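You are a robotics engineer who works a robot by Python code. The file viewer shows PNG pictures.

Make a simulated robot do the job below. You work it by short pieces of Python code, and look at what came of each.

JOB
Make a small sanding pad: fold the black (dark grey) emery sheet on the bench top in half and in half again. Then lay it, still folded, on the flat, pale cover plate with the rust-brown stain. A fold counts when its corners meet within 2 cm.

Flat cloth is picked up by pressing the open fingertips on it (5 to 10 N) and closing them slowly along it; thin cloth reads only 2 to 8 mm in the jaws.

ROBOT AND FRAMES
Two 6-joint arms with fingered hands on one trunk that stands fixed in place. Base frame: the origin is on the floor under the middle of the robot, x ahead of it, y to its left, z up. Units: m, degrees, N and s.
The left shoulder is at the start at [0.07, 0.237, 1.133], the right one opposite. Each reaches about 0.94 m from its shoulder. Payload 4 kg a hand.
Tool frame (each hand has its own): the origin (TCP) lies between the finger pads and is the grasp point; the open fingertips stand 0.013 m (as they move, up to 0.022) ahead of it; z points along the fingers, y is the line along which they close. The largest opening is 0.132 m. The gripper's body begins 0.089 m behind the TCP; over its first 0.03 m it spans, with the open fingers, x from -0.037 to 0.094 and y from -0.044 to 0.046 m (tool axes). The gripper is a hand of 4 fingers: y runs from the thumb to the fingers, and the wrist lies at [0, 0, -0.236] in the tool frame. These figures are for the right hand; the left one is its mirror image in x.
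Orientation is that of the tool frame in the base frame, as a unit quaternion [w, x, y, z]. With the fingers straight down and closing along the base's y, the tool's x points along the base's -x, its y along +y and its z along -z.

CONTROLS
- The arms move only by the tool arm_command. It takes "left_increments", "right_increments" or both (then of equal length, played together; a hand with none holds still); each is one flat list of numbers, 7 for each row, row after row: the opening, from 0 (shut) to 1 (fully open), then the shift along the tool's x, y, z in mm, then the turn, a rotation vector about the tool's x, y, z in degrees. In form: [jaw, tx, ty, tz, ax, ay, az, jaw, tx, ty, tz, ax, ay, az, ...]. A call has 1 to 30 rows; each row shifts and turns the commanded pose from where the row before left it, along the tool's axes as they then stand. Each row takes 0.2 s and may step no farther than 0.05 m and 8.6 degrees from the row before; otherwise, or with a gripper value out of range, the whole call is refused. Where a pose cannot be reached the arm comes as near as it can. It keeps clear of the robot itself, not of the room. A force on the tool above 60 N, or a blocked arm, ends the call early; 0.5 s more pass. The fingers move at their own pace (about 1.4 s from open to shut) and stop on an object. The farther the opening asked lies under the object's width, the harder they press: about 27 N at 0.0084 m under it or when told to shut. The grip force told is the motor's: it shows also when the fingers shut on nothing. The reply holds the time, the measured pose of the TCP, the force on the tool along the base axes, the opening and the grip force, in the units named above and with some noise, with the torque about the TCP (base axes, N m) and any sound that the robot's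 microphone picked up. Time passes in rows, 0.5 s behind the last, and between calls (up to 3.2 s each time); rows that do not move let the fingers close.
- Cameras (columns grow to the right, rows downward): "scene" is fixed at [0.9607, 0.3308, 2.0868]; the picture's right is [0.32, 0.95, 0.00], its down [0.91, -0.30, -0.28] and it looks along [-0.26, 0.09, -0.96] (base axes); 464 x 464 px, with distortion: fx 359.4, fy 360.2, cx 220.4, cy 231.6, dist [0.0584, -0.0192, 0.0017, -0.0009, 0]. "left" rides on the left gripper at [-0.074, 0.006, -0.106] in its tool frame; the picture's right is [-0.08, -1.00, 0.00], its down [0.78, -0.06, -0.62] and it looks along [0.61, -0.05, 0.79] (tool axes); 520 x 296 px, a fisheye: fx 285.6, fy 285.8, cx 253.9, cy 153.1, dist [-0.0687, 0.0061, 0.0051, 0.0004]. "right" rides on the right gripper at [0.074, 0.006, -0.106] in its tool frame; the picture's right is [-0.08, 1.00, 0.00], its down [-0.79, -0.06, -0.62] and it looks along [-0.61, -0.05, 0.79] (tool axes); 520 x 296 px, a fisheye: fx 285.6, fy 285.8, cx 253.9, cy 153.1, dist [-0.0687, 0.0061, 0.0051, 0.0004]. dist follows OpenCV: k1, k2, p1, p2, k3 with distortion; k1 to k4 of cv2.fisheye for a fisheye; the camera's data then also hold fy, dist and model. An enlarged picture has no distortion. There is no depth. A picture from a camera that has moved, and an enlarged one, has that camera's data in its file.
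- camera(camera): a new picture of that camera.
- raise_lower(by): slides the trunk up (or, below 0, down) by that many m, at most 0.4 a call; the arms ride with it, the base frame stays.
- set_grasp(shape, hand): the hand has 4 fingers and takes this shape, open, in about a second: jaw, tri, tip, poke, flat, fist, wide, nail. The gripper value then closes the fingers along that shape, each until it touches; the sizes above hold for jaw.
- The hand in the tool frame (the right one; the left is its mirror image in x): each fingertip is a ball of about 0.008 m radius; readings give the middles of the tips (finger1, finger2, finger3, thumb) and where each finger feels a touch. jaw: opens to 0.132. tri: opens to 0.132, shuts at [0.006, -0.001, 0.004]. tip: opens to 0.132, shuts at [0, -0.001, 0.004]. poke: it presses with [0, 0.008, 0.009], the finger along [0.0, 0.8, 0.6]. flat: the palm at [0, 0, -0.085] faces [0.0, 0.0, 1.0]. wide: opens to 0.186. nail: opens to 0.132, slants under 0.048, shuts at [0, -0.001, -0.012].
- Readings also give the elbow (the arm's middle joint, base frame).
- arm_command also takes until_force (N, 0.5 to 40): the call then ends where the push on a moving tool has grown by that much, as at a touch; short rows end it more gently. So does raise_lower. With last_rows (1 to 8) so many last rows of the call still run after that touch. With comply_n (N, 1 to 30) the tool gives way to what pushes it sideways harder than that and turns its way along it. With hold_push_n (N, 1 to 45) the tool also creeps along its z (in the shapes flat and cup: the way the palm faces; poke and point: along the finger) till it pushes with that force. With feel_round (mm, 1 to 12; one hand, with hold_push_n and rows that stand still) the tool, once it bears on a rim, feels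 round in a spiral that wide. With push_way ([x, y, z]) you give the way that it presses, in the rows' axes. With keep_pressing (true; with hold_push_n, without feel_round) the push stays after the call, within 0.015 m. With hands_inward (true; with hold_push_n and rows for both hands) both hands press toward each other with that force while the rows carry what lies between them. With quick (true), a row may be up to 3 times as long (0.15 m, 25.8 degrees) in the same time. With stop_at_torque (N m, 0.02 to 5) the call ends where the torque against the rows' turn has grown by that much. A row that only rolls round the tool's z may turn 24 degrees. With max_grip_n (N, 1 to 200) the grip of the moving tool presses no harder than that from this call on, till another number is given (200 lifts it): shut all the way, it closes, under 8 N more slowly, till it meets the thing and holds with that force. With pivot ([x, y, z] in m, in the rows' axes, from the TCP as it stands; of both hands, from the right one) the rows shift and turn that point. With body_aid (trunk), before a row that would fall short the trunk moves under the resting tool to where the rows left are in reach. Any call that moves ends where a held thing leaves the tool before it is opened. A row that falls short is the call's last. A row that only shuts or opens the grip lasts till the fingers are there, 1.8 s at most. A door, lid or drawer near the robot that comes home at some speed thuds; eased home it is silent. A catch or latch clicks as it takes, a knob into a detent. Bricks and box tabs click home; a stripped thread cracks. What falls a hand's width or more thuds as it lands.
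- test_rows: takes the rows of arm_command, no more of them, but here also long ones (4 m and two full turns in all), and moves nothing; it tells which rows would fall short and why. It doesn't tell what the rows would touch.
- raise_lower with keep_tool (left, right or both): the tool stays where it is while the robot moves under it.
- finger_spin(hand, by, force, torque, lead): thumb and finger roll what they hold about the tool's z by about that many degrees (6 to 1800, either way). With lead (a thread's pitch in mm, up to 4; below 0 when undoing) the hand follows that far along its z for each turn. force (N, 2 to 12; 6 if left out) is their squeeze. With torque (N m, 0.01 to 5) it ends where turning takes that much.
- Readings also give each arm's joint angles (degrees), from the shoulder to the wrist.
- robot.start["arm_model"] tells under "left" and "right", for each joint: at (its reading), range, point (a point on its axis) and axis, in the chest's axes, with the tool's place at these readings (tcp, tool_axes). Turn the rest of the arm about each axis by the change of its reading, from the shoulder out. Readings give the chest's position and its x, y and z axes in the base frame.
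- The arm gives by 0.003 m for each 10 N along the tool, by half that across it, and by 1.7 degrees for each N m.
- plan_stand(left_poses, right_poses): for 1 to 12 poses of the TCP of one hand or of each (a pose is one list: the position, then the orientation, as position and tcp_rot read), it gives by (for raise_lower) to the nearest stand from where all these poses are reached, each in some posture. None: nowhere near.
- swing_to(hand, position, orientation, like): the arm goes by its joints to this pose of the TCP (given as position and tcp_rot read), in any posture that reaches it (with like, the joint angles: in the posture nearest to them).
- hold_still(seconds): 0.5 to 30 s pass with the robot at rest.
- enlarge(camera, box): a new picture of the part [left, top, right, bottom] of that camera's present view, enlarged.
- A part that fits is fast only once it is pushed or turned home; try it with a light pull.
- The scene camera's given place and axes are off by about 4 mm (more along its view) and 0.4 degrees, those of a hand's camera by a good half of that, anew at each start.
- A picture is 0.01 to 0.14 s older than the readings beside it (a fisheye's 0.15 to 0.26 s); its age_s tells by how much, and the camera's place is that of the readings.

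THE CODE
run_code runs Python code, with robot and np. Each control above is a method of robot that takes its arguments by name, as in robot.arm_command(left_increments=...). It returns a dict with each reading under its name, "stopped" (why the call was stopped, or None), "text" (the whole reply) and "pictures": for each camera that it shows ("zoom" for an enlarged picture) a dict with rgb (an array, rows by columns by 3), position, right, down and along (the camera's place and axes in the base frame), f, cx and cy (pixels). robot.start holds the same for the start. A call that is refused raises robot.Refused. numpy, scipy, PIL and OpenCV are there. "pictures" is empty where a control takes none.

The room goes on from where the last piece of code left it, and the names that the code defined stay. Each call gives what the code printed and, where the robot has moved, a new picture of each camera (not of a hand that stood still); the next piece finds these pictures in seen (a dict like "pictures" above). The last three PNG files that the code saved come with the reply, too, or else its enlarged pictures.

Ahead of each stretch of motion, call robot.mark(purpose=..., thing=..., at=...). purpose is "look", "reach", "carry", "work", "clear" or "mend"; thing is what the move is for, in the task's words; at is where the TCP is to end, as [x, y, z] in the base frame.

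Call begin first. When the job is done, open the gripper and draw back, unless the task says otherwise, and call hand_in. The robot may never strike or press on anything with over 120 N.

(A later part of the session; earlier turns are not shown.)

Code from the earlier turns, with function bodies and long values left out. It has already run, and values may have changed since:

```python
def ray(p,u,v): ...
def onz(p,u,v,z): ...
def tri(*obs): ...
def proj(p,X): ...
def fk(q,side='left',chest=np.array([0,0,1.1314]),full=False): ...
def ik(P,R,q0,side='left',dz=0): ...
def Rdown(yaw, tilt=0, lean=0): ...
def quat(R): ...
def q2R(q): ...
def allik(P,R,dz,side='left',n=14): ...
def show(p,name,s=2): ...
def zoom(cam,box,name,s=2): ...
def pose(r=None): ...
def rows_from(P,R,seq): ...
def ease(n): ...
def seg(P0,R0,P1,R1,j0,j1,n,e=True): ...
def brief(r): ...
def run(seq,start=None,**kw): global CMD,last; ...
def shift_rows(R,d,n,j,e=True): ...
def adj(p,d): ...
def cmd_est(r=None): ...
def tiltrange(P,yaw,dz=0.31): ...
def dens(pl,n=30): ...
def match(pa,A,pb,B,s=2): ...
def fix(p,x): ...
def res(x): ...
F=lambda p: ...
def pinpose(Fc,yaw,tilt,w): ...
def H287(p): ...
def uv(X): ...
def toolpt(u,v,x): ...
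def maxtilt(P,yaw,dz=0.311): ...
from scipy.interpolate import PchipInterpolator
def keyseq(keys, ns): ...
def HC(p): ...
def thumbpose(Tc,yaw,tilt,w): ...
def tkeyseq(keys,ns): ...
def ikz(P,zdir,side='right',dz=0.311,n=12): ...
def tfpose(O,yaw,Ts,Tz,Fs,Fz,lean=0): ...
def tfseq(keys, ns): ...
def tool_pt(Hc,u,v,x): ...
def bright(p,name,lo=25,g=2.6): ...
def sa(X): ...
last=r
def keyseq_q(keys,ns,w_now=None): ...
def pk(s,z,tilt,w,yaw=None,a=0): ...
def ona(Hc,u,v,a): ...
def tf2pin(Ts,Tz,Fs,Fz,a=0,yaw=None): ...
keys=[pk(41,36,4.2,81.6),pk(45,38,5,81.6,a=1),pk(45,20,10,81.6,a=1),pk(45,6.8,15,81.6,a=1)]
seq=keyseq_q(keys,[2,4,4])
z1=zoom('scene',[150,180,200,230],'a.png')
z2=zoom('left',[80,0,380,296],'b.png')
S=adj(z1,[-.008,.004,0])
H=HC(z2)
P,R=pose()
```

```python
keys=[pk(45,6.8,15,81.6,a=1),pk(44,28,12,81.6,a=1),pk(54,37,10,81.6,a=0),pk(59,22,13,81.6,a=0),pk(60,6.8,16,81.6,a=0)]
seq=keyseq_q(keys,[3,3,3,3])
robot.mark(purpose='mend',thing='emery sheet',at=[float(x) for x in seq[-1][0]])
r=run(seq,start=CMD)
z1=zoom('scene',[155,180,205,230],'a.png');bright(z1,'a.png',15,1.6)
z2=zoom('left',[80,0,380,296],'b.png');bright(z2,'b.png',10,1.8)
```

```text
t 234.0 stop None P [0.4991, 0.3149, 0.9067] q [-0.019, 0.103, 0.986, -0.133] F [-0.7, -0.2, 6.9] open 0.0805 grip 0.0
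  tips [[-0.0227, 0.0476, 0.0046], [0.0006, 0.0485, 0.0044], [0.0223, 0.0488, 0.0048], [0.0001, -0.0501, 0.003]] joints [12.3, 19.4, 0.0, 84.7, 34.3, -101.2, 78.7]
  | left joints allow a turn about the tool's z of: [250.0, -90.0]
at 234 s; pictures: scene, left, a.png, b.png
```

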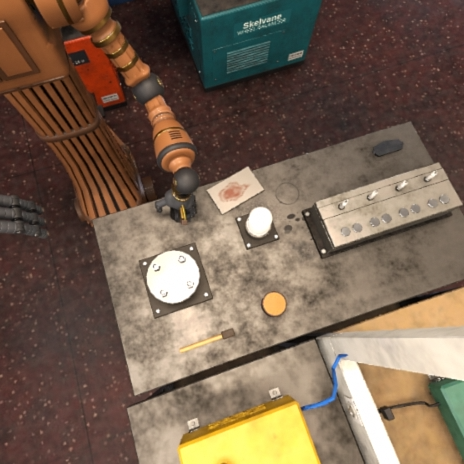

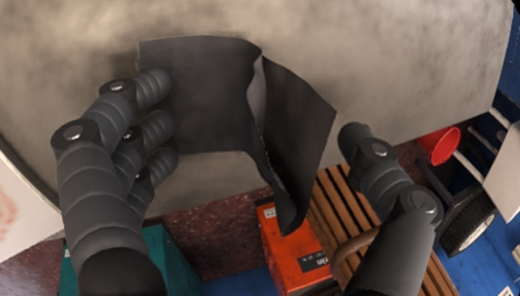

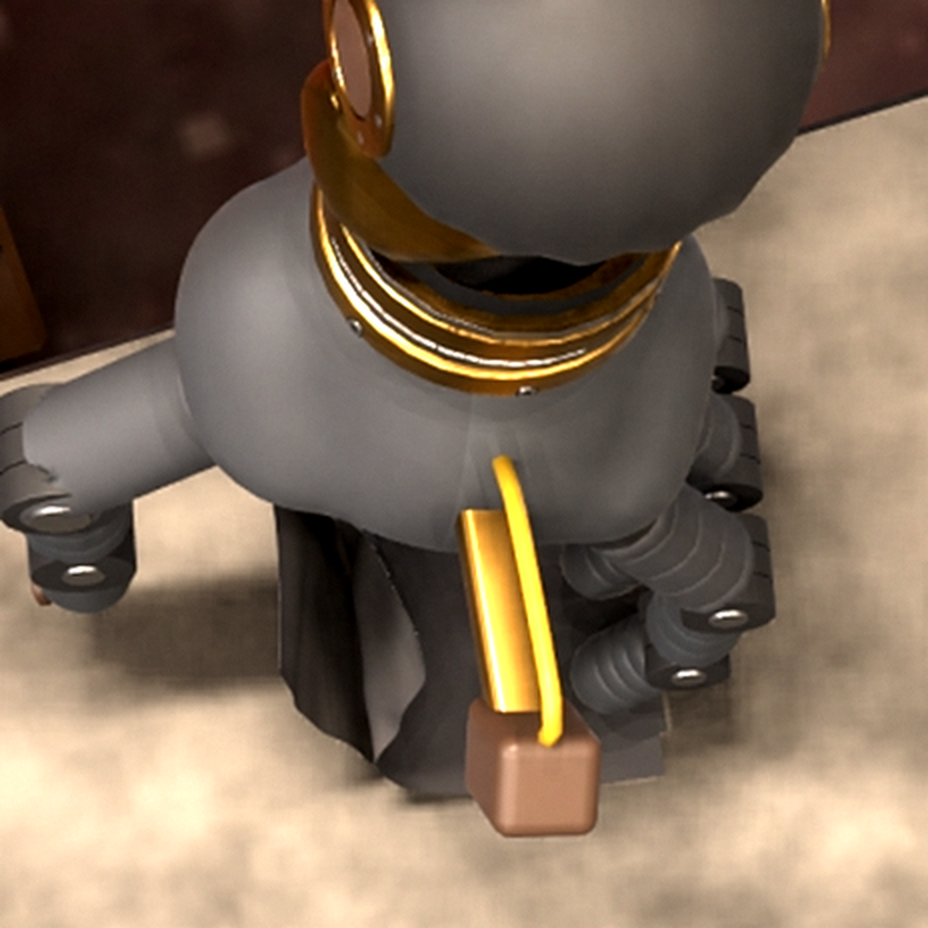

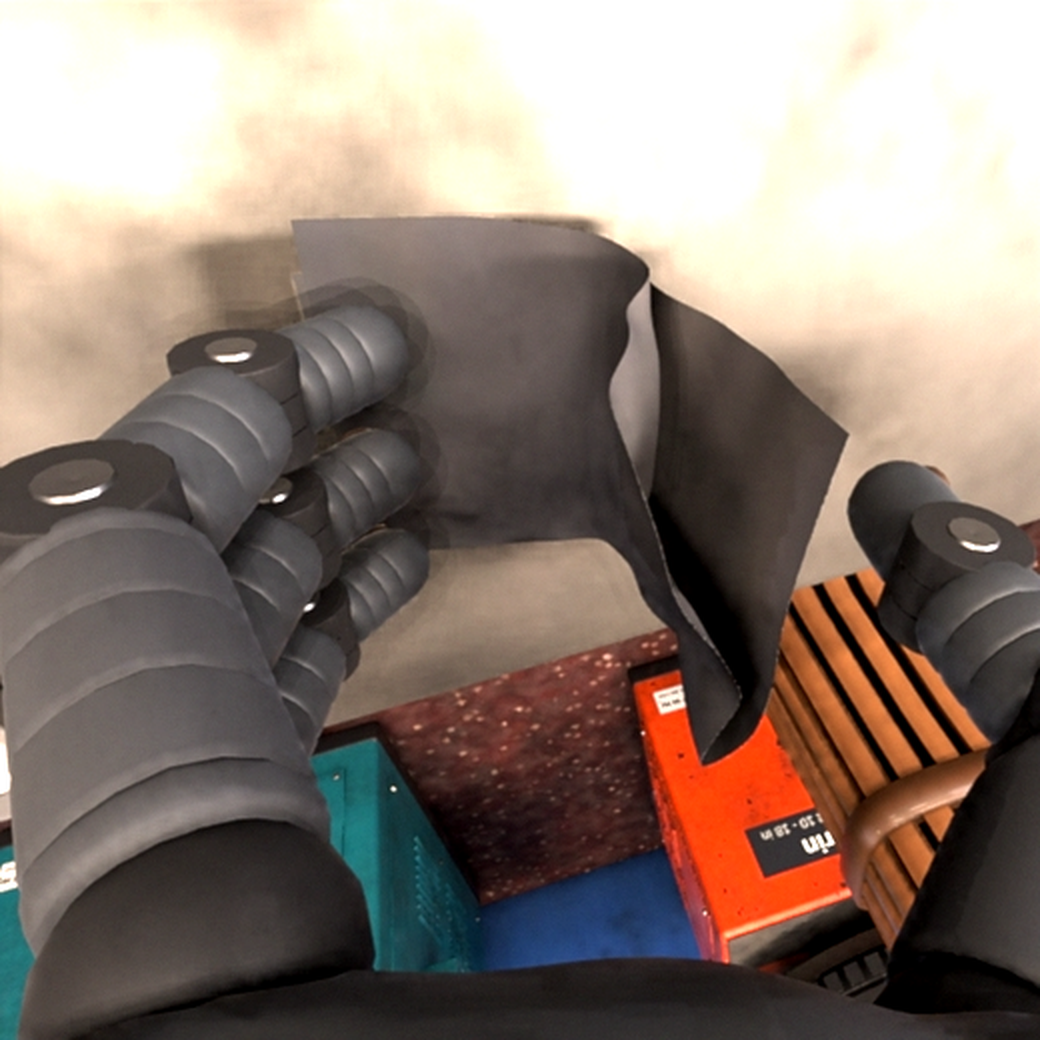

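```python
S=adj(z1,[-.008,.004,0]);H=HC(z2);P,R=pose()
print('tips',[sa(P+R@np.array(t)) for t in last['left_fingertips']],'cam',sa(H['position']))
for nm,a,b in [('nt',(664,777),(293,221)),('nb',(666,733),(292,272)),('outer',(280,673),(849,435)),('loop',(376,762),(650,275))]:
    X,e=tri((S,a[0]/2,a[1]/2),(H,b[0]/2,b[1]/2));print(nm,sa(X),e)
print('nt',sa(onz(H,293/2,221/2,.882)),'nb',sa(onz(H,292/2,272/2,.882)))
print('loop',[ona(H,650,275,a) for a in (33,36,39)],'foot',sa(onz(H,590/2,232/2,.883)))
print('outer',[ona(H,849,435,a) for a in (27,30,33,36)])
print('outer edge',ona(H,800,560,10),ona(H,780,630,-2),ona(H,765,710,-20),'sf',ona(H,703,766,-33))
print('spine',sa(onz(H,600/2,538/2,.884)),sa(onz(H,430/2,550/2,.883)))
print('thumb front',ona(H,848,515,-1),'DIP',ona(H,972,535,10),'finger front',ona(H,421,470,-2))
```

```text
tips [(59.0, 18.6, 9.4), (60.0, -4.7, 9.6), (60.2, -26.4, 9.3), (-34.7, -4.0, 37.1)] cam (52.5, 70.1, 126.9)
nt (68.4, 34.7, -10.1) [0.0022, 0.0022]
nb (69.5, 29.5, -0.2) [0.0019, 0.0019]
outer (5.2, 32.3, 64.7) [0.0018, 0.0018]
loop (16.2, 35.5, 19.8) [0.0021, 0.0021]
nt (67.7, 35.9, 2.0) nb (69.3, 28.3, 2.0)
loop [(15.8, 33.0, 18.9), (18.8, 36.0, 27.6), (21.7, 39.0, 36.3)] foot (21.7, 34.8, 3.0)
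outer [(1.6, 27.0, 59.3), (5.1, 30.0, 64.0), (8.7, 33.0, 68.7), (12.2, 36.0, 73.4)]
outer edge (5.6, 10.0, 62.5) (6.2, -2.0, 63.7) (4.8, -20.0, 63.9) sf (13.1, -33.0, 63.5)
spine (16.3, -30.5, 4.0) (53.2, -29.6, 3.0)
thumb front (-17.1, -1.0, 40.9) DIP (-22.5, 10.0, 61.7) finger front (53.1, -2.0, 14.7)
at 234 s; pictures: none, as the robot has not moved
```

```python
def TF(Ts,Tz,Fz=6.8):
    Fs=60
    for _ in range(3):
        k=tf2pin(Ts,Tz,Fs,Fz);Fs=60+0.162*(k[4]-16)
    return k
keys=[pk(60,6.8,16,81.6),TF(-14,44.5),TF(0.5,44.7),TF(13,41),TF(22.5,36.5),TF(29,30.7)]
for k in keys: print(np.round(k,4))
seq=keyseq_q(keys,[4,3,3,3,3]);seq+=[seq[-1]]
print([float(round(s[2]*132,1)) for s in seq])
t=robot.test_rows(left_increments=rows_from(*CMD,seq))['text'];print(t)
if t.startswith('every row'):
    robot.mark(purpose='work',thing='emery sheet',at=[float(x) for x in seq[-1][0]])
    r=run(seq,start=CMD)
    z1=zoom('scene',[155,180,205,230],'a.png');bright(z1,'a.png',15,1.6)
    z2=zoom('left',[130,0,410,280],'b.png');bright(z2,'b.png',10,1.8)
```

```text
[  0.5125   0.3587   0.8868 348.      16.       0.0816]
[  0.5128   0.3602   0.8868 348.      25.6353   0.0664]
[  0.513    0.361    0.8868 348.      30.4782   0.0545]
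[  0.5131   0.3614   0.8868 348.      33.2599   0.0424]
[  0.5131   0.3616   0.8868 348.      34.7696   0.0322]
[  0.5131   0.3614   0.8868 348.      33.4796   0.0234]
[81.6, 76.0, 71.0, 66.4, 62.5, 58.5, 54.5, 50.4, 46.3, 42.4, 38.8, 35.4, 32.2, 28.5, 23.4, 23.4, 23.4]
every row is in reach
left fingertips at the last pose, as now bent (base frame): [[0.538, 0.38, 0.869], [0.515, 0.385, 0.869], [0.493, 0.39, 0.869], [0.499, 0.306, 0.925]]
t 238.3 stop None P [0.5071, 0.3485, 0.8998] q [-0.033, 0.099, 0.952, -0.287] F [0.4, -0.8, 2.6] open 0.0122 grip 1.7
  tips [[-0.023, 0.013, 0.0051], [0.0001, 0.0124, 0.0045], [0.0233, 0.0134, 0.0038], [0.0003, -0.0143, 0.0032]] joints [19.2, 26.5, 0.0, 63.8, 55.8, -99.1, 68.0]
  | left joints allow a turn about the tool's z of: [240.0, -100.0]
at 239 s; pictures: scene, left, a.png, b.png
```

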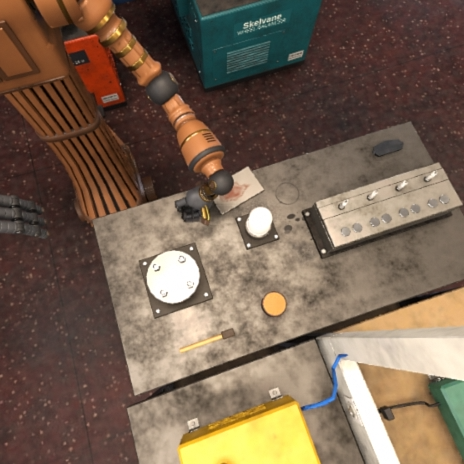

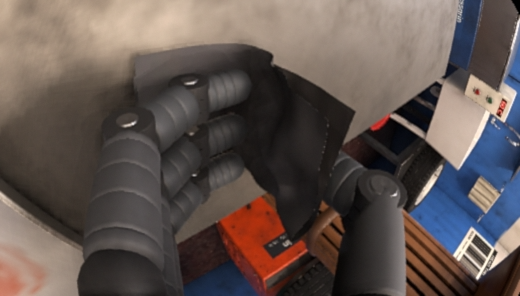

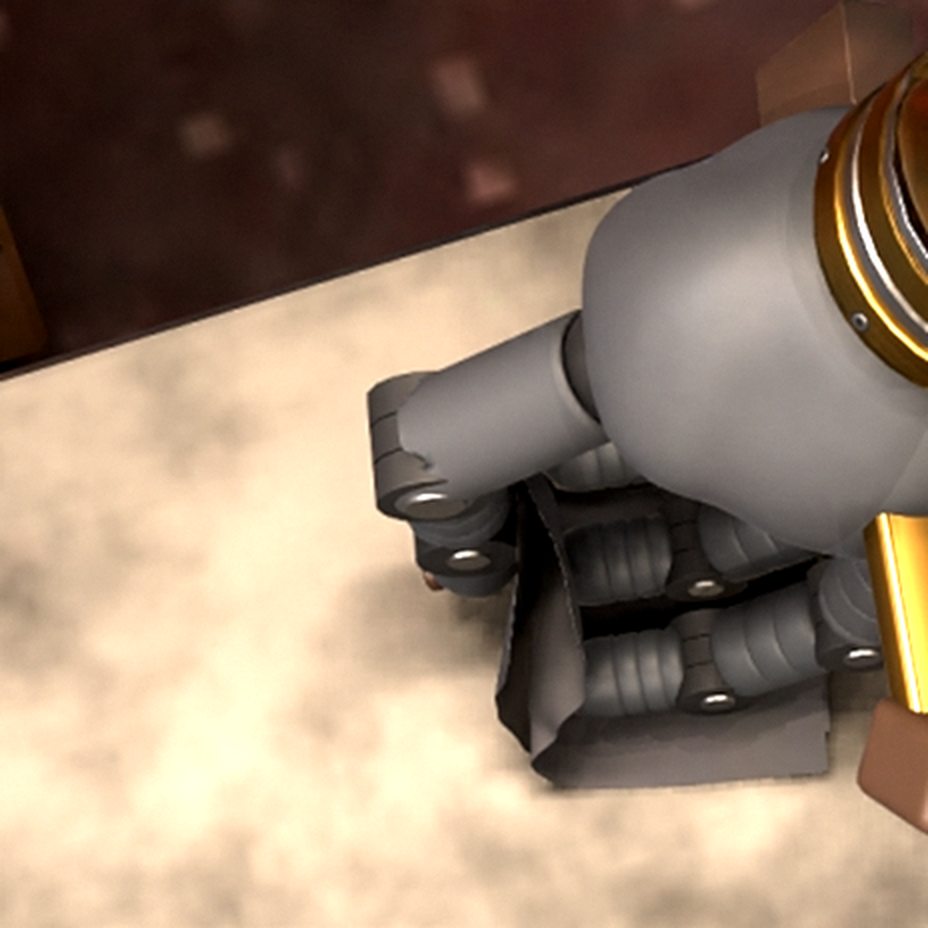

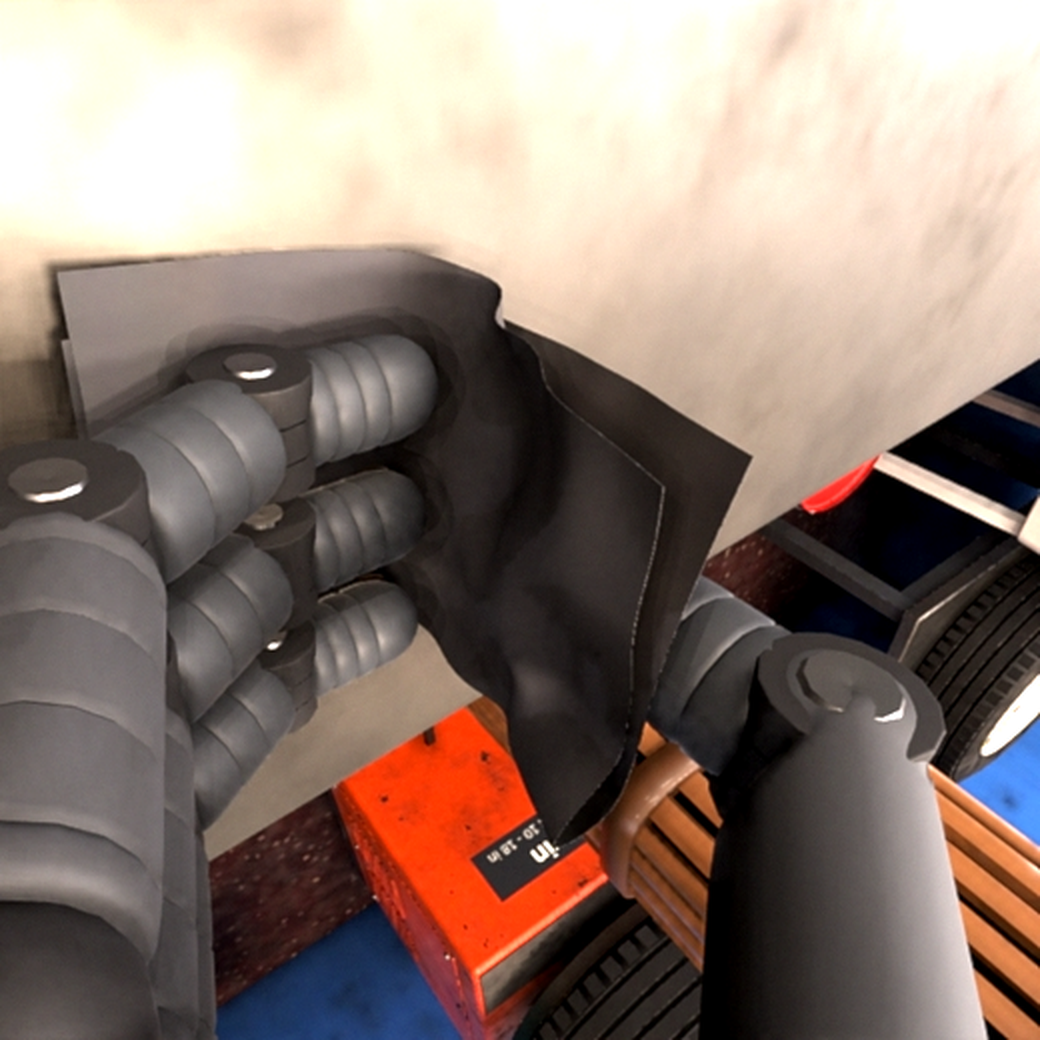

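```python
S=adj(z1,[-.008,.004,0]);H=HC(z2);P,R=pose()
print('tips',[sa(P+R@np.array(t)) for t in last['left_fingertips']],'cam',sa(H['position']))
for nm,a,b in [('nt',(829,772),(57,272)),('nb',(830,732),(62,340)),('outer',(497,705),(752,457)),('inner',(582,700),(664,488)),('loop',(532,764),(499,290))]:
    X,e=tri((S,a[0]/2,a[1]/2),(H,b[0]/2,b[1]/2));print(nm,sa(X),e)
print('nt',sa(onz(H,57/2,272/2,.884)),'nb',sa(onz(H,62/2,340/2,.883)),sa(onz(H,80/2,440/2,.883)))
print('finger front',ona(H,425,515,-2))
z3=zoom('scene',[200,160,270,230],'a.png')
z4=zoom('left',[0,130,160,296],'b.png')
```

```text
tips [(56.9, 19.8, 8.2), (56.8, -3.3, 9.2), (58.0, -26.5, 9.4), (35.2, -3.4, 25.0)] cam (114.0, 68.7, 102.4)
nt (99.9, 45.5, 19.8) [0.0036, 0.0036]
nb (102.4, 44.7, 36.9) [0.0025, 0.0025]
outer (44.6, 36.5, 60.0) [0.0064, 0.0064]
inner (60.5, 38.8, 63.0) [0.0062, 0.0062]
loop (45.3, 36.4, 16.5) [0.0037, 0.0037]
nt (97.1, 36.6, 4.0) nb (97.9, 28.6, 3.0) (98.4, 15.6, 3.0)
finger front (53.2, -2.0, 15.4)
at 239 s; pictures: a.png, b.png
```

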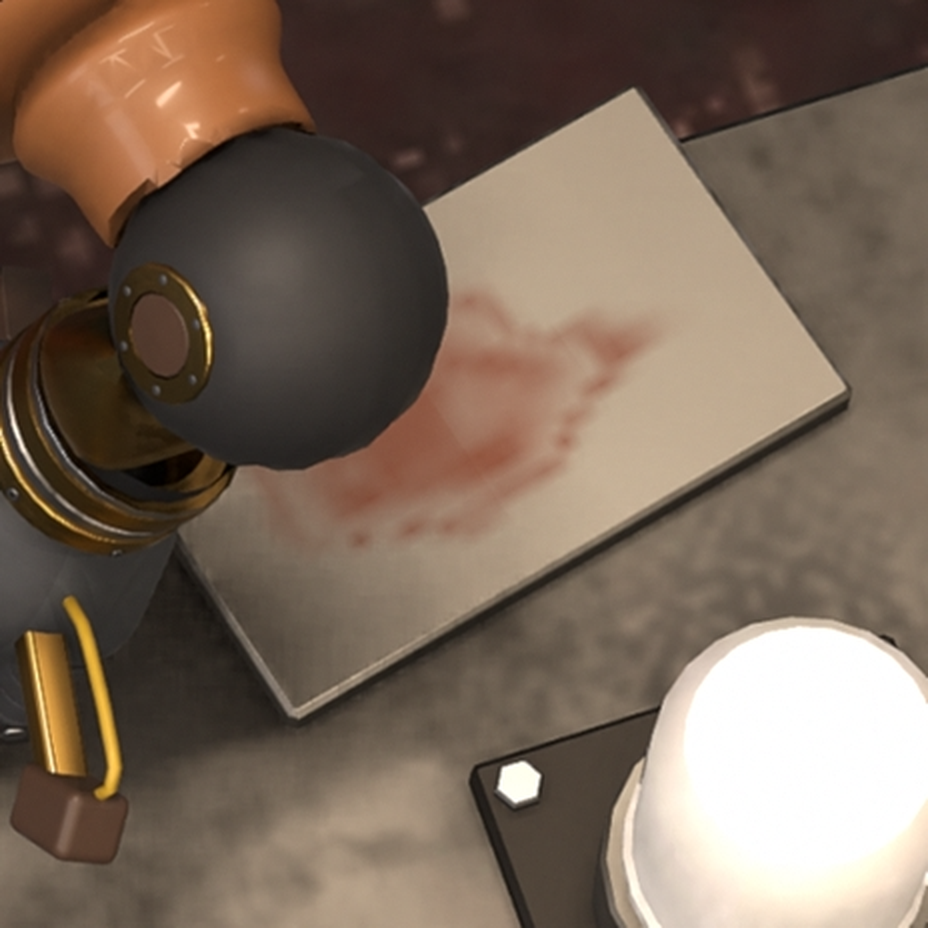

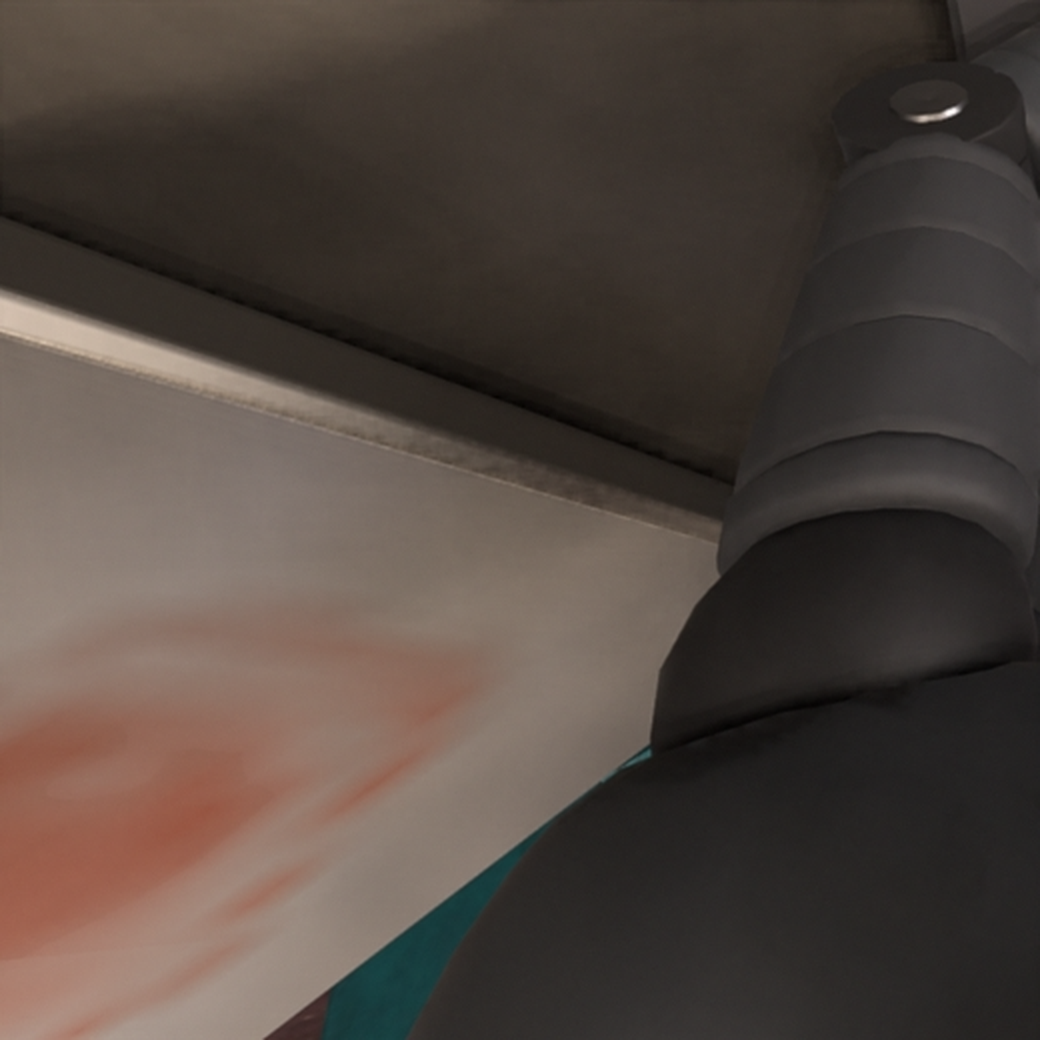

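```python
H4=HC(z4)
for z in (0.8805,0.882):
    a=onz(H4,0/2,215/2,z);b=onz(H4,730/2,483/2,z);print(a.round(4),b.round(4),np.degrees(np.arctan2(a[1]-b[1],a[0]-b[0])))
for z in (0.887,0.889):
    a=onz(H4,0/2,290/2,z);b=onz(H4,720/2,520/2,z);print(a.round(4),b.round(4),np.degrees(np.arctan2(a[1]-b[1],a[0]-b[0])))
S3=adj(z3,[-.008,.004,0])
print([onz(S3,u/2,v/2,.889).round(4) for u,v in [(293,712),(848,388),(635,89)]])
```

```text
[0.5538 0.4675 0.8805] [0.4826 0.4509 0.8805] 13.115979396423747
[0.5544 0.4664 0.882 ] [0.4842 0.4501 0.882 ] 13.115979396423747
[0.5506 0.4681 0.887 ] [0.4834 0.4523 0.887 ] 13.193815398637891
[0.5515 0.4666 0.889 ] [0.4857 0.4512 0.889 ] 13.193815398637918
[array([0.563 , 0.4716, 0.889 ]), array([0.5228, 0.6435, 0.889 ]), array([0.4208, 0.6188, 0.889 ])]
at 239 s; pictures: none, as the robot has not moved
```

```python
k0=keys[-1]
O=[0.512,0.4578,373.1];ey=np.array([-np.sin(np.radians(O[2])),np.cos(np.radians(O[2]))]);ex=np.array([ey[1],-ey[0]])
k1=pk(-39.2,6.3,33.5,23.4,yaw=375);k1[5]=k0[5]
seq=keyseq_q([k0,k1],[9])
t=robot.test_rows(left_increments=rows_from(*CMD,seq))['text'];print(t)
if t.startswith('every row'):
    robot.mark(purpose='work',thing='emery sheet',at=[float(x) for x in seq[-1][0]])
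    r=run(seq,start=CMD)
    z1=zoom('scene',[175,175,225,225],'a.png');bright(z1,'a.png',15,1.6)
    z2=zoom('left',[70,0,370,296],'b.png');bright(z2,'b.png',10,1.8)
```

```text
every row is in reach
left fingertips at the last pose, as now bent (base frame): [[0.542, 0.42, 0.888], [0.52, 0.414, 0.888], [0.497, 0.409, 0.889], [0.525, 0.394, 0.904]]
t 240.9 stop None P [0.5205, 0.4064, 0.8999] q [0.031, -0.125, 0.949, -0.287] F [-0.7, 0.0, 1.2] open 0.0116 grip 0.3
  tips [[-0.023, 0.013, 0.0051], [0.0001, 0.0124, 0.0045], [0.0225, 0.0133, 0.0047], [0.0003, -0.0143, 0.0032]] joints [12.6, 34.7, 0.0, 66.7, 67.7, -84.0, 88.1]
  | left joints allow a turn about the tool's z of: [260.0, -80.0]
at 241 s; pictures: scene, left, a.png, b.png
```

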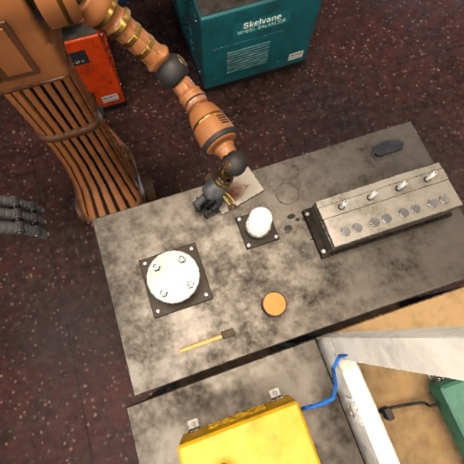

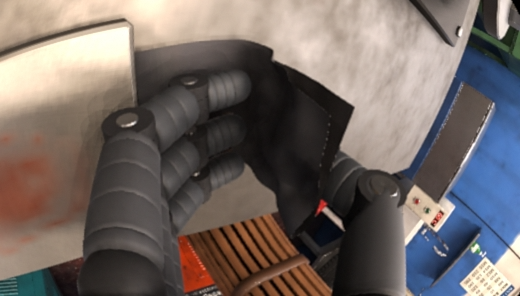

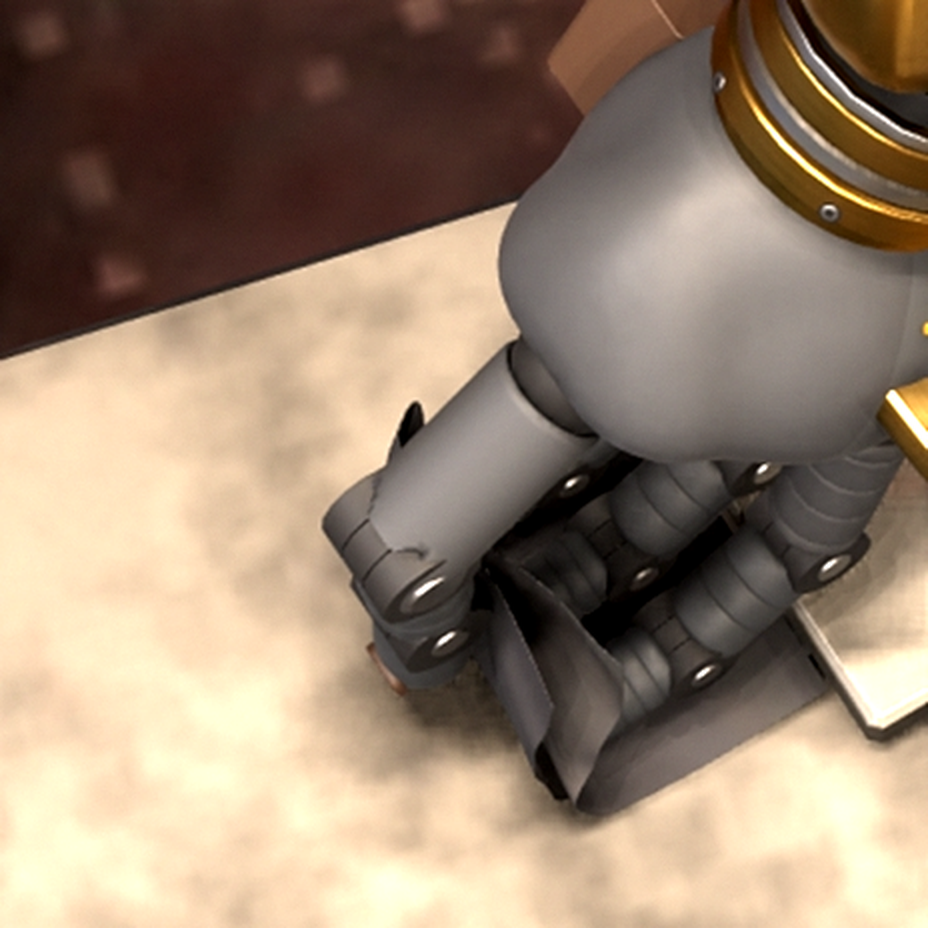

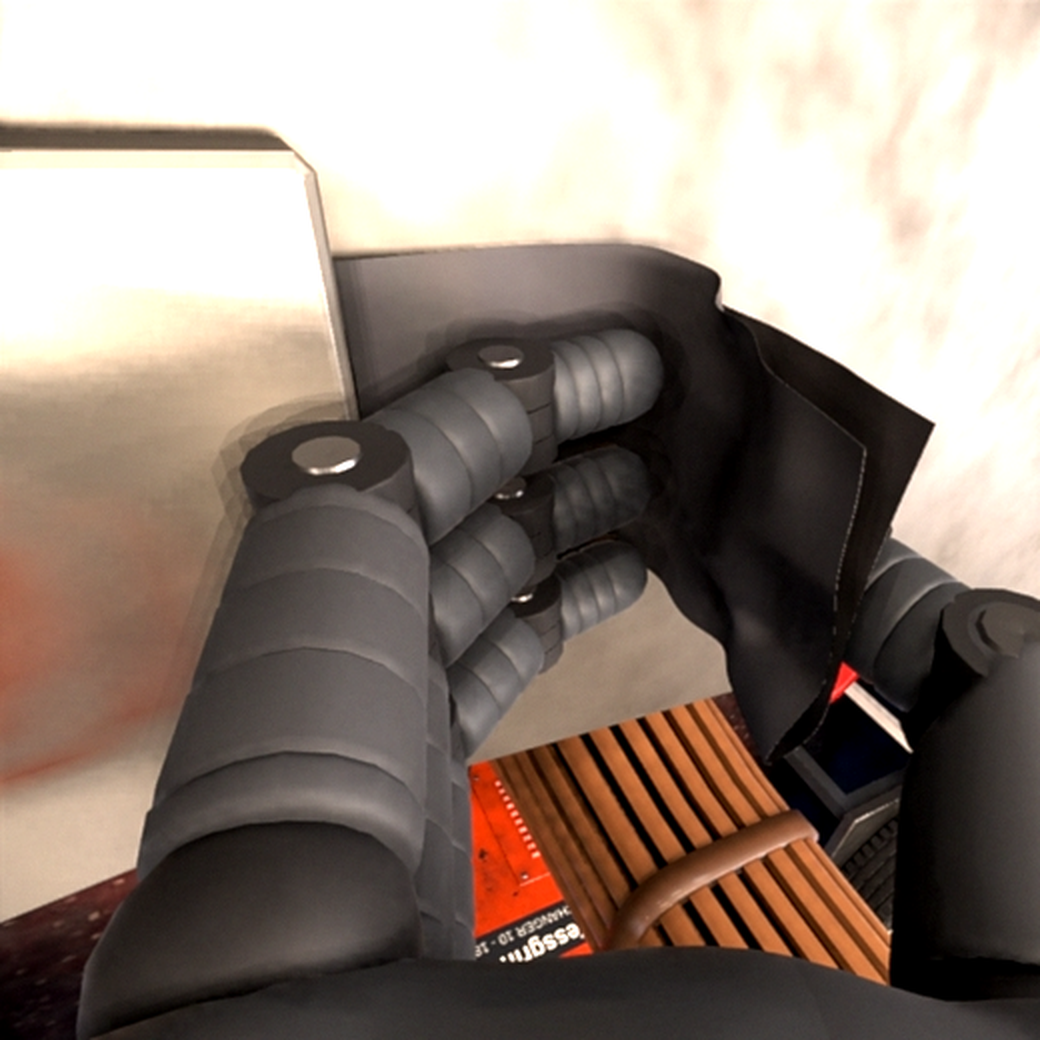

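```python
def tk(s,z,tilt,w,yaw=None,a=0): return pk(s,z,tilt,w,yaw,a)
def tkeyseq_q(keys,ns):
    t=np.r_[0,np.cumsum(ns)];K=np.array(keys,float)
    f=PchipInterpolator(np.r_[-1,t,t[-1]+1],np.vstack([K[0],K,K[-1]]),axis=0)
    A=f(np.arange(1,t[-1]+1));w=K[0,5];out=[]
    for i,k in enumerate(A):
        j=np.searchsorted(t,i+1);wk=K[j,5];cand=k[5]
        if abs(cand-wk)<0.0032: cand=wk
        if abs(cand-w)>=0.0031: w=cand
        out.append(thumbpose(k[:3],k[3],k[4],w))
    return out
P,R=CMD;T0=P+R@np.array([0,-0.010-0.0234/2,0.0035]);print(sa(T0))
keys=[[*T0,375,33.5,0.0234],tk(-70,31,14,29,374,a=1),tk(-66,32.5,0,52,373.1,a=1),tk(-64.5,33,-10,80,373.1,a=1)]
seq=tkeyseq_q(keys,[5,4,5]);seq+=[seq[-1]]
for p,Rr,j in seq: print(sa(p+Rr@np.array([0,0.008+j*.066,0.005])),round(j*132,1),end=' | ')
t=robot.test_rows(left_increments=rows_from(*CMD,seq))['text'];print(t)
if t.startswith('every row'):
    robot.mark(purpose='work',thing='emery sheet',at=[float(x) for x in seq[-1][0]])
    r=run(seq,start=CMD)
    z1=zoom('scene',[175,175,225,225],'a.png');bright(z1,'a.png',15,1.6)
    z2=zoom('left',[160,0,440,280],'b.png');bright(z2,'b.png',10,1.8)
```

```text
(-72.9, 1.1, 30.4)
(-38.4, 0.0, 7.2) 23.4 | (-36.5, 0.1, 9.5) 23.4 | (-34.2, 0.1, 12.8) 23.4 | (-26.7, 0.1, 14.6) 29.0 | (-24.8, 0.3, 18.2) 29.0 | (-19.5, 0.4, 20.8) 32.6 | (-11.8, 0.7, 23.9) 38.6 | (-3.3, 0.9, 27.4) 45.6 | (4.0, 1.0, 31.0) 52.0 | (11.0, 1.0, 34.7) 58.5 | (18.6, 1.0, 39.2) 65.9 | (25.4, 1.0, 43.6) 72.9 | (32.4, 1.0, 47.5) 80.0 | (32.3, 1.0, 48.5) 80.0 | (32.3, 1.0, 48.5) 80.0 | every row is in reach
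left fingertips at the last pose, as now bent (base frame): [[0.533, 0.461, 0.92], [0.511, 0.456, 0.921], [0.489, 0.451, 0.921], [0.517, 0.43, 0.918]]
t 245.4 stop None P [0.5136, 0.4429, 0.9232] q [-0.014, -0.113, 0.99, 0.087] F [-0.1, 0.0, -1.2] open 0.0786 grip 0.0
  tips [[-0.0231, 0.0472, 0.0043], [0.0, 0.048, 0.0049], [0.0225, 0.0478, 0.0046], [0.0005, -0.0489, 0.0039]] joints [14.6, 23.0, 0.0, 83.7, 12.5, -100.8, 98.9]
  | left joints allow a turn about the tool's z of: [270.0, -70.0]
at 245 s; pictures: scene, left, a.png, b.png
```

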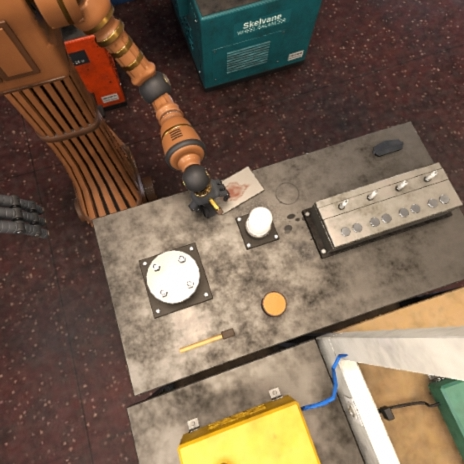

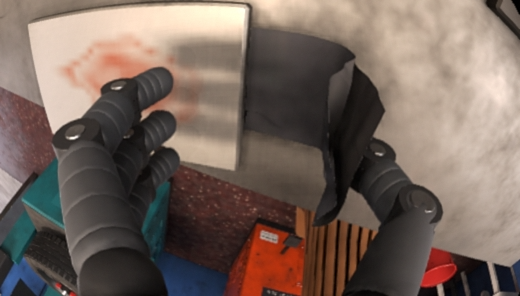

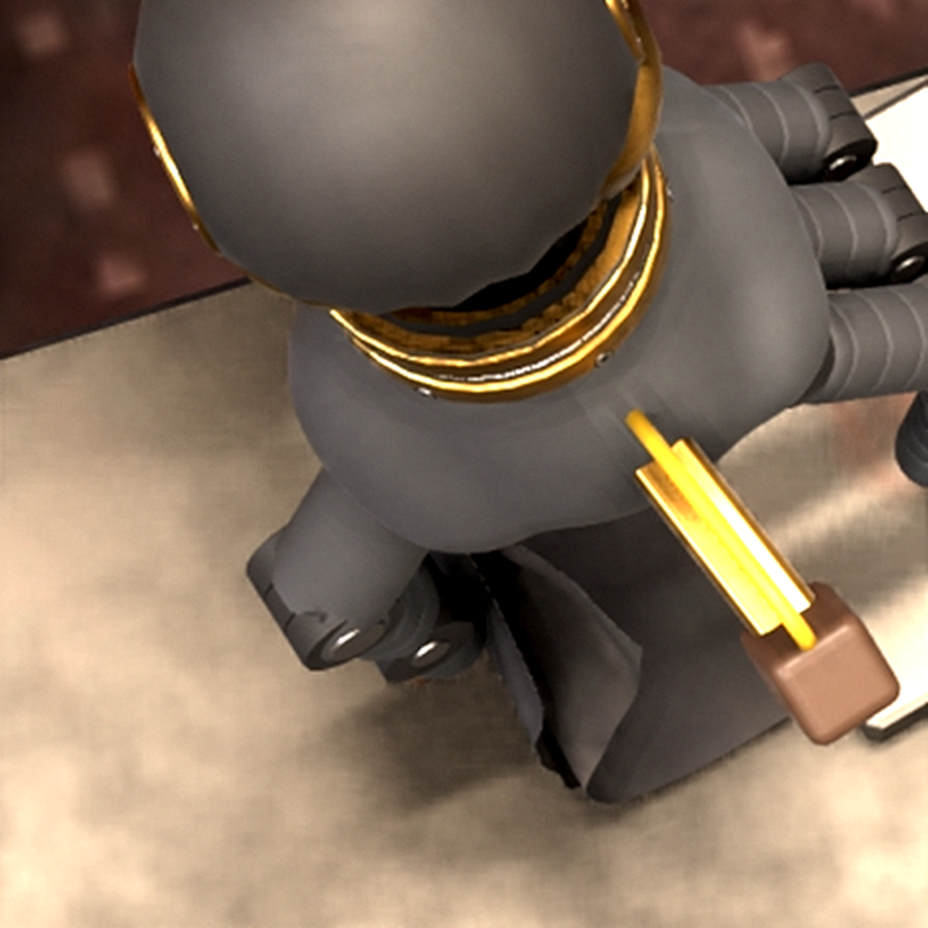

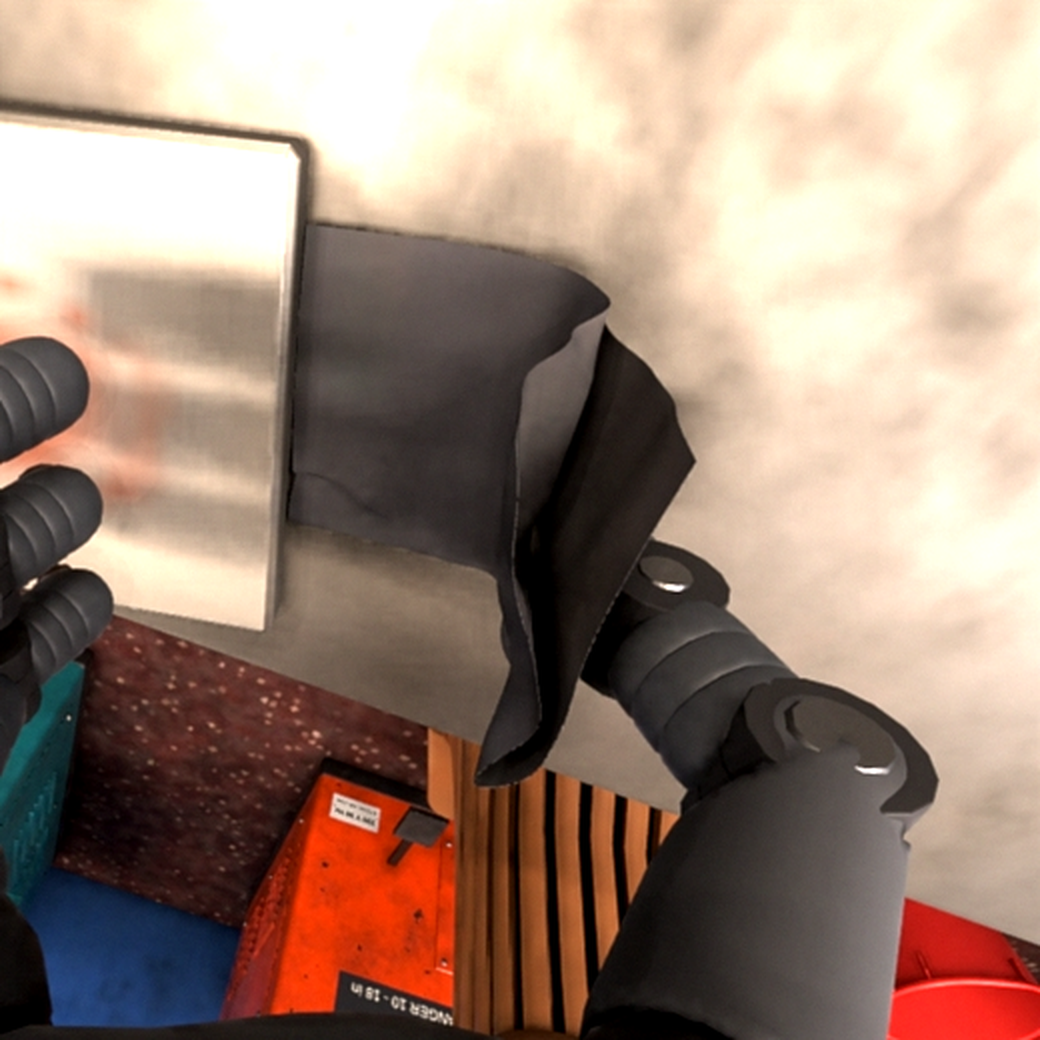

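```python
S=adj(z1,[-.008,.004,0]);H=HC(z2);P,R=pose()
print('tips',[sa(P+R@np.array(t)) for t in last['left_fingertips']],'cam',sa(H['position']))
for nm,a,b in [('outer',(541,738),(696,461)),('inner',(641,652),(517,490)),('loop',(589,790),(610,303))]:
    X,e=tri((S,a[0]/2,a[1]/2),(H,b[0]/2,b[1]/2));print(nm,sa(X),e)
print('nt',sa(onz(H,306/2,225/2,.883)),'sn',sa(onz(H,288/2,520/2,.883)),'foot',sa(onz(H,490/2,572/2,.884)),sa(onz(H,550/2,263/2,.884)))
print('outer',[ona(H,696,461,a) for a in (27,30,33,36)])
print('inner',[ona(H,517,490,a) for a in (27,30,33,36)])
print('loop',[ona(H,610,303,a) for a in (30,33,36,39)])
print('outer edge',ona(H,640,560,15),ona(H,600,630,2),ona(H,570,710,-15),'sf',ona(H,476,784,-33))
print('thumb DIP',ona(H,666,572,12))
```

```text
tips [(32.3, 21.3, 47.1), (33.2, -1.8, 46.8), (33.0, -24.3, 47.2), (-62.3, -2.4, 30.8)] cam (-23.9, 72.7, 148.2)
outer (-59.8, 34.9, 59.5) [0.0039, 0.0039]
inner (-37.8, 37.1, 78.5) [0.0036, 0.0036]
loop (-52.6, 37.3, 16.8) [0.0015, 0.0015]
nt (0.4, 38.6, 3.0) sn (0.2, -25.7, 3.0) foot (-48.1, -30.3, 4.0) (-43.6, 37.6, 4.0)
outer [(-62.3, 27.0, 51.5), (-59.8, 30.0, 57.9), (-57.3, 33.0, 64.2), (-54.8, 36.0, 70.6)]
inner [(-38.1, 27.0, 66.6), (-37.1, 30.0, 71.9), (-36.2, 33.0, 77.3), (-35.3, 36.0, 82.6)]
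loop [(-57.5, 30.0, -4.0), (-55.1, 33.0, 6.7), (-52.8, 36.0, 17.4), (-50.4, 39.0, 28.1)]
outer edge (-57.9, 15.0, 59.0) (-56.5, 2.0, 59.2) (-56.9, -15.0, 59.4) sf (-45.7, -33.0, 63.1)
thumb DIP (-62.9, 12.0, 56.4)
at 245 s; pictures: none, as the robot has not moved
```

```python
keys=[tk(-64.5+ds,33+dz,-10,80,373.1,a=1) for ds,dz in [(0,0),(6.8,-1.8),(12.8,-4.8),(16.8,-8.8)]]
seq=tkeyseq_q(keys,[3,3,3]);seq+=[seq[-1]]
robot.mark(purpose='work',thing='emery sheet',at=[float(x) for x in seq[-1][0]])
r=run(seq,start=CMD)
z1=zoom('scene',[175,175,225,225],'a.png');bright(z1,'a.png',15,1.6)
z2=zoom('left',[180,0,440,260],'b.png');bright(z2,'b.png',10,1.8)
```

```text
t 247.4 stop None P [0.5106, 0.4593, 0.9154] q [-0.014, -0.113, 0.99, 0.087] F [0.2, -0.1, -0.2] open 0.0786 grip 0.0
  tips [[-0.0231, 0.0472, 0.0043], [0.0, 0.048, 0.0049], [0.0225, 0.0478, 0.0046], [0.0, -0.0501, 0.004]] joints [14.0, 24.7, 0.0, 82.0, 14.2, -98.8, 98.4]
  | left joints allow a turn about the tool's z of: [270.0, -70.0]
at 247 s; pictures: scene, left, a.png, b.png
```

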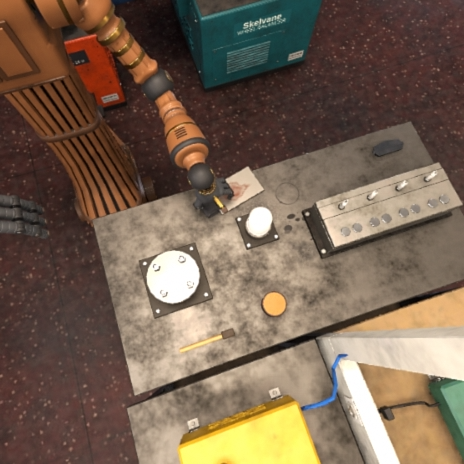

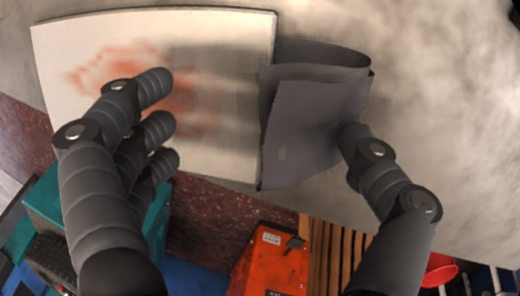

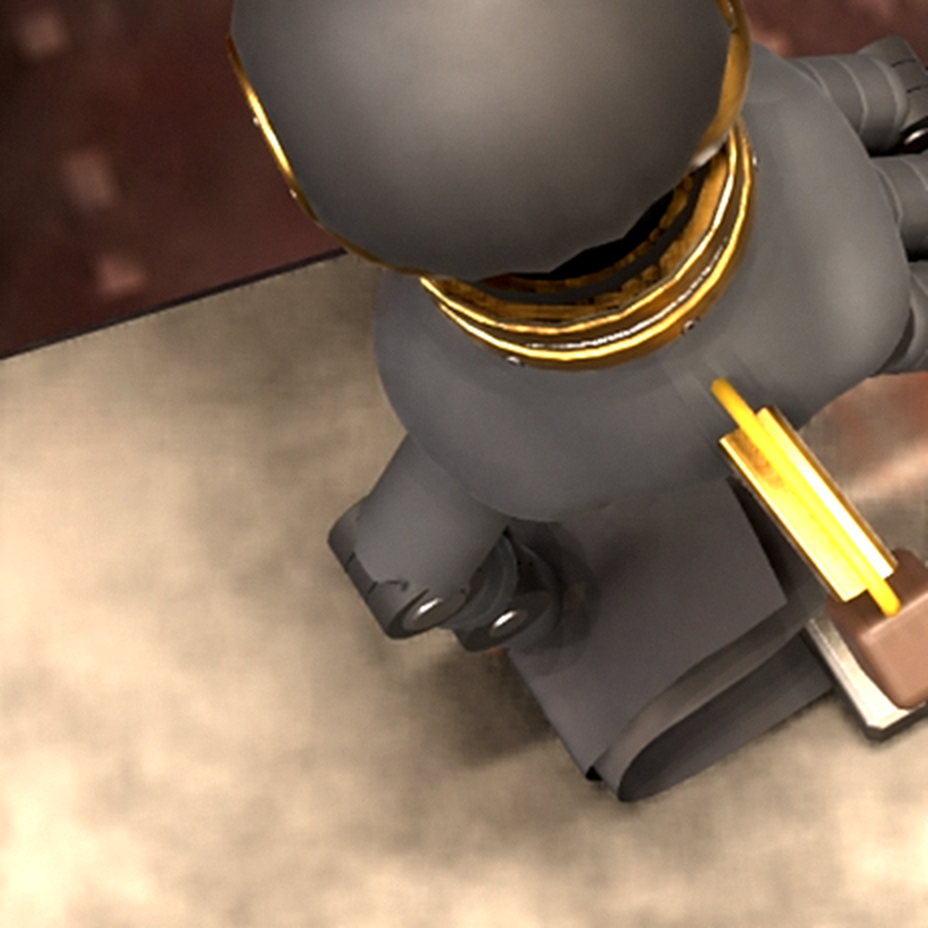

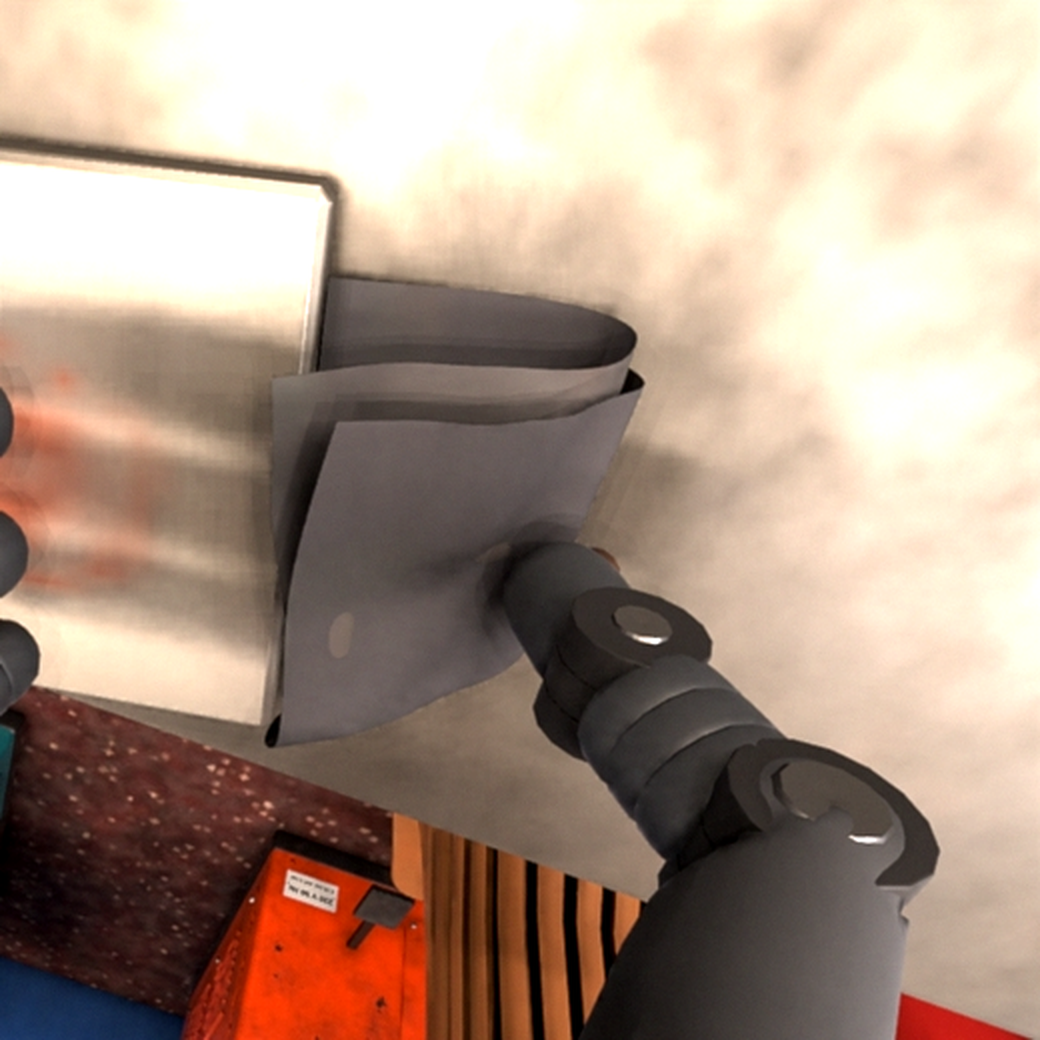

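```python
S=adj(z1,[-.008,.004,0]);H=HC(z2);P,R=pose()
print('tips',[sa(P+R@np.array(t)) for t in last['left_fingertips']],'cam',sa(H['position']))
for nm,a,b in [('outer',(786,604),(336,422)),('loop in',(622,795),(637,340)),('loop out',(590,778),(643,385))]:
    X,e=tri((S,a[0]/2,a[1]/2),(H,b[0]/2,b[1]/2));print(nm,sa(X),e)
print('nt',sa(onz(H,329/2,279/2,.883)))
print('outer',[ona(H,336,422,a) for a in (24,27,30,33,36)])
print('inner',[ona(H,272,377,a) for a in (27,30,33,36)])
print('loop in',[ona(H,637,340,a) for a in (33,36,39)])
print('loop out',[ona(H,643,385,a) for a in (27,30,33)])
print('sf',[ona(H,268,745,a) for a in (-27,-31,-35,-39)])
print('spine',sa(onz(H,520/2,660/2,.89)),sa(onz(H,578/2,540/2,.888)))
z4=zoom('scene',[195,190,225,220],'a.png');bright(z4,'a.png',15,1.8)
```

```text
tips [(49.0, 22.1, 39.3), (49.9, -1.0, 39.0), (49.7, -23.5, 39.4), (-46.8, -1.2, 22.7)] cam (-7.8, 72.7, 139.8)
outer (-5.1, 32.8, 42.3) [0.0022, 0.0022]
loop in (-46.0, 36.8, 3.7) [0.0021, 0.0021]
loop out (-49.3, 30.6, 4.3) [0.0024, 0.0024]
nt (2.2, 37.4, 3.0)
outer [(-3.1, 24.0, 26.1), (-3.4, 27.0, 33.1), (-3.7, 30.0, 40.1), (-3.9, 33.0, 47.1), (-4.2, 36.0, 54.1)]
inner [(7.7, 27.0, 20.1), (6.7, 30.0, 27.9), (5.6, 33.0, 35.8), (4.6, 36.0, 43.6)]
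loop in [(-47.8, 33.0, -1.9), (-44.8, 36.0, 8.8), (-41.8, 39.0, 19.5)]
loop out [(-50.4, 27.0, 1.0), (-47.6, 30.0, 10.1), (-44.8, 33.0, 19.2)]
sf [(-0.2, -27.0, 43.1), (0.1, -31.0, 39.2), (0.4, -35.0, 35.3), (0.7, -39.0, 31.4)]
spine (-44.3, -25.5, 10.0) (-47.2, 1.2, 8.0)
at 247 s; pictures: a.png
```

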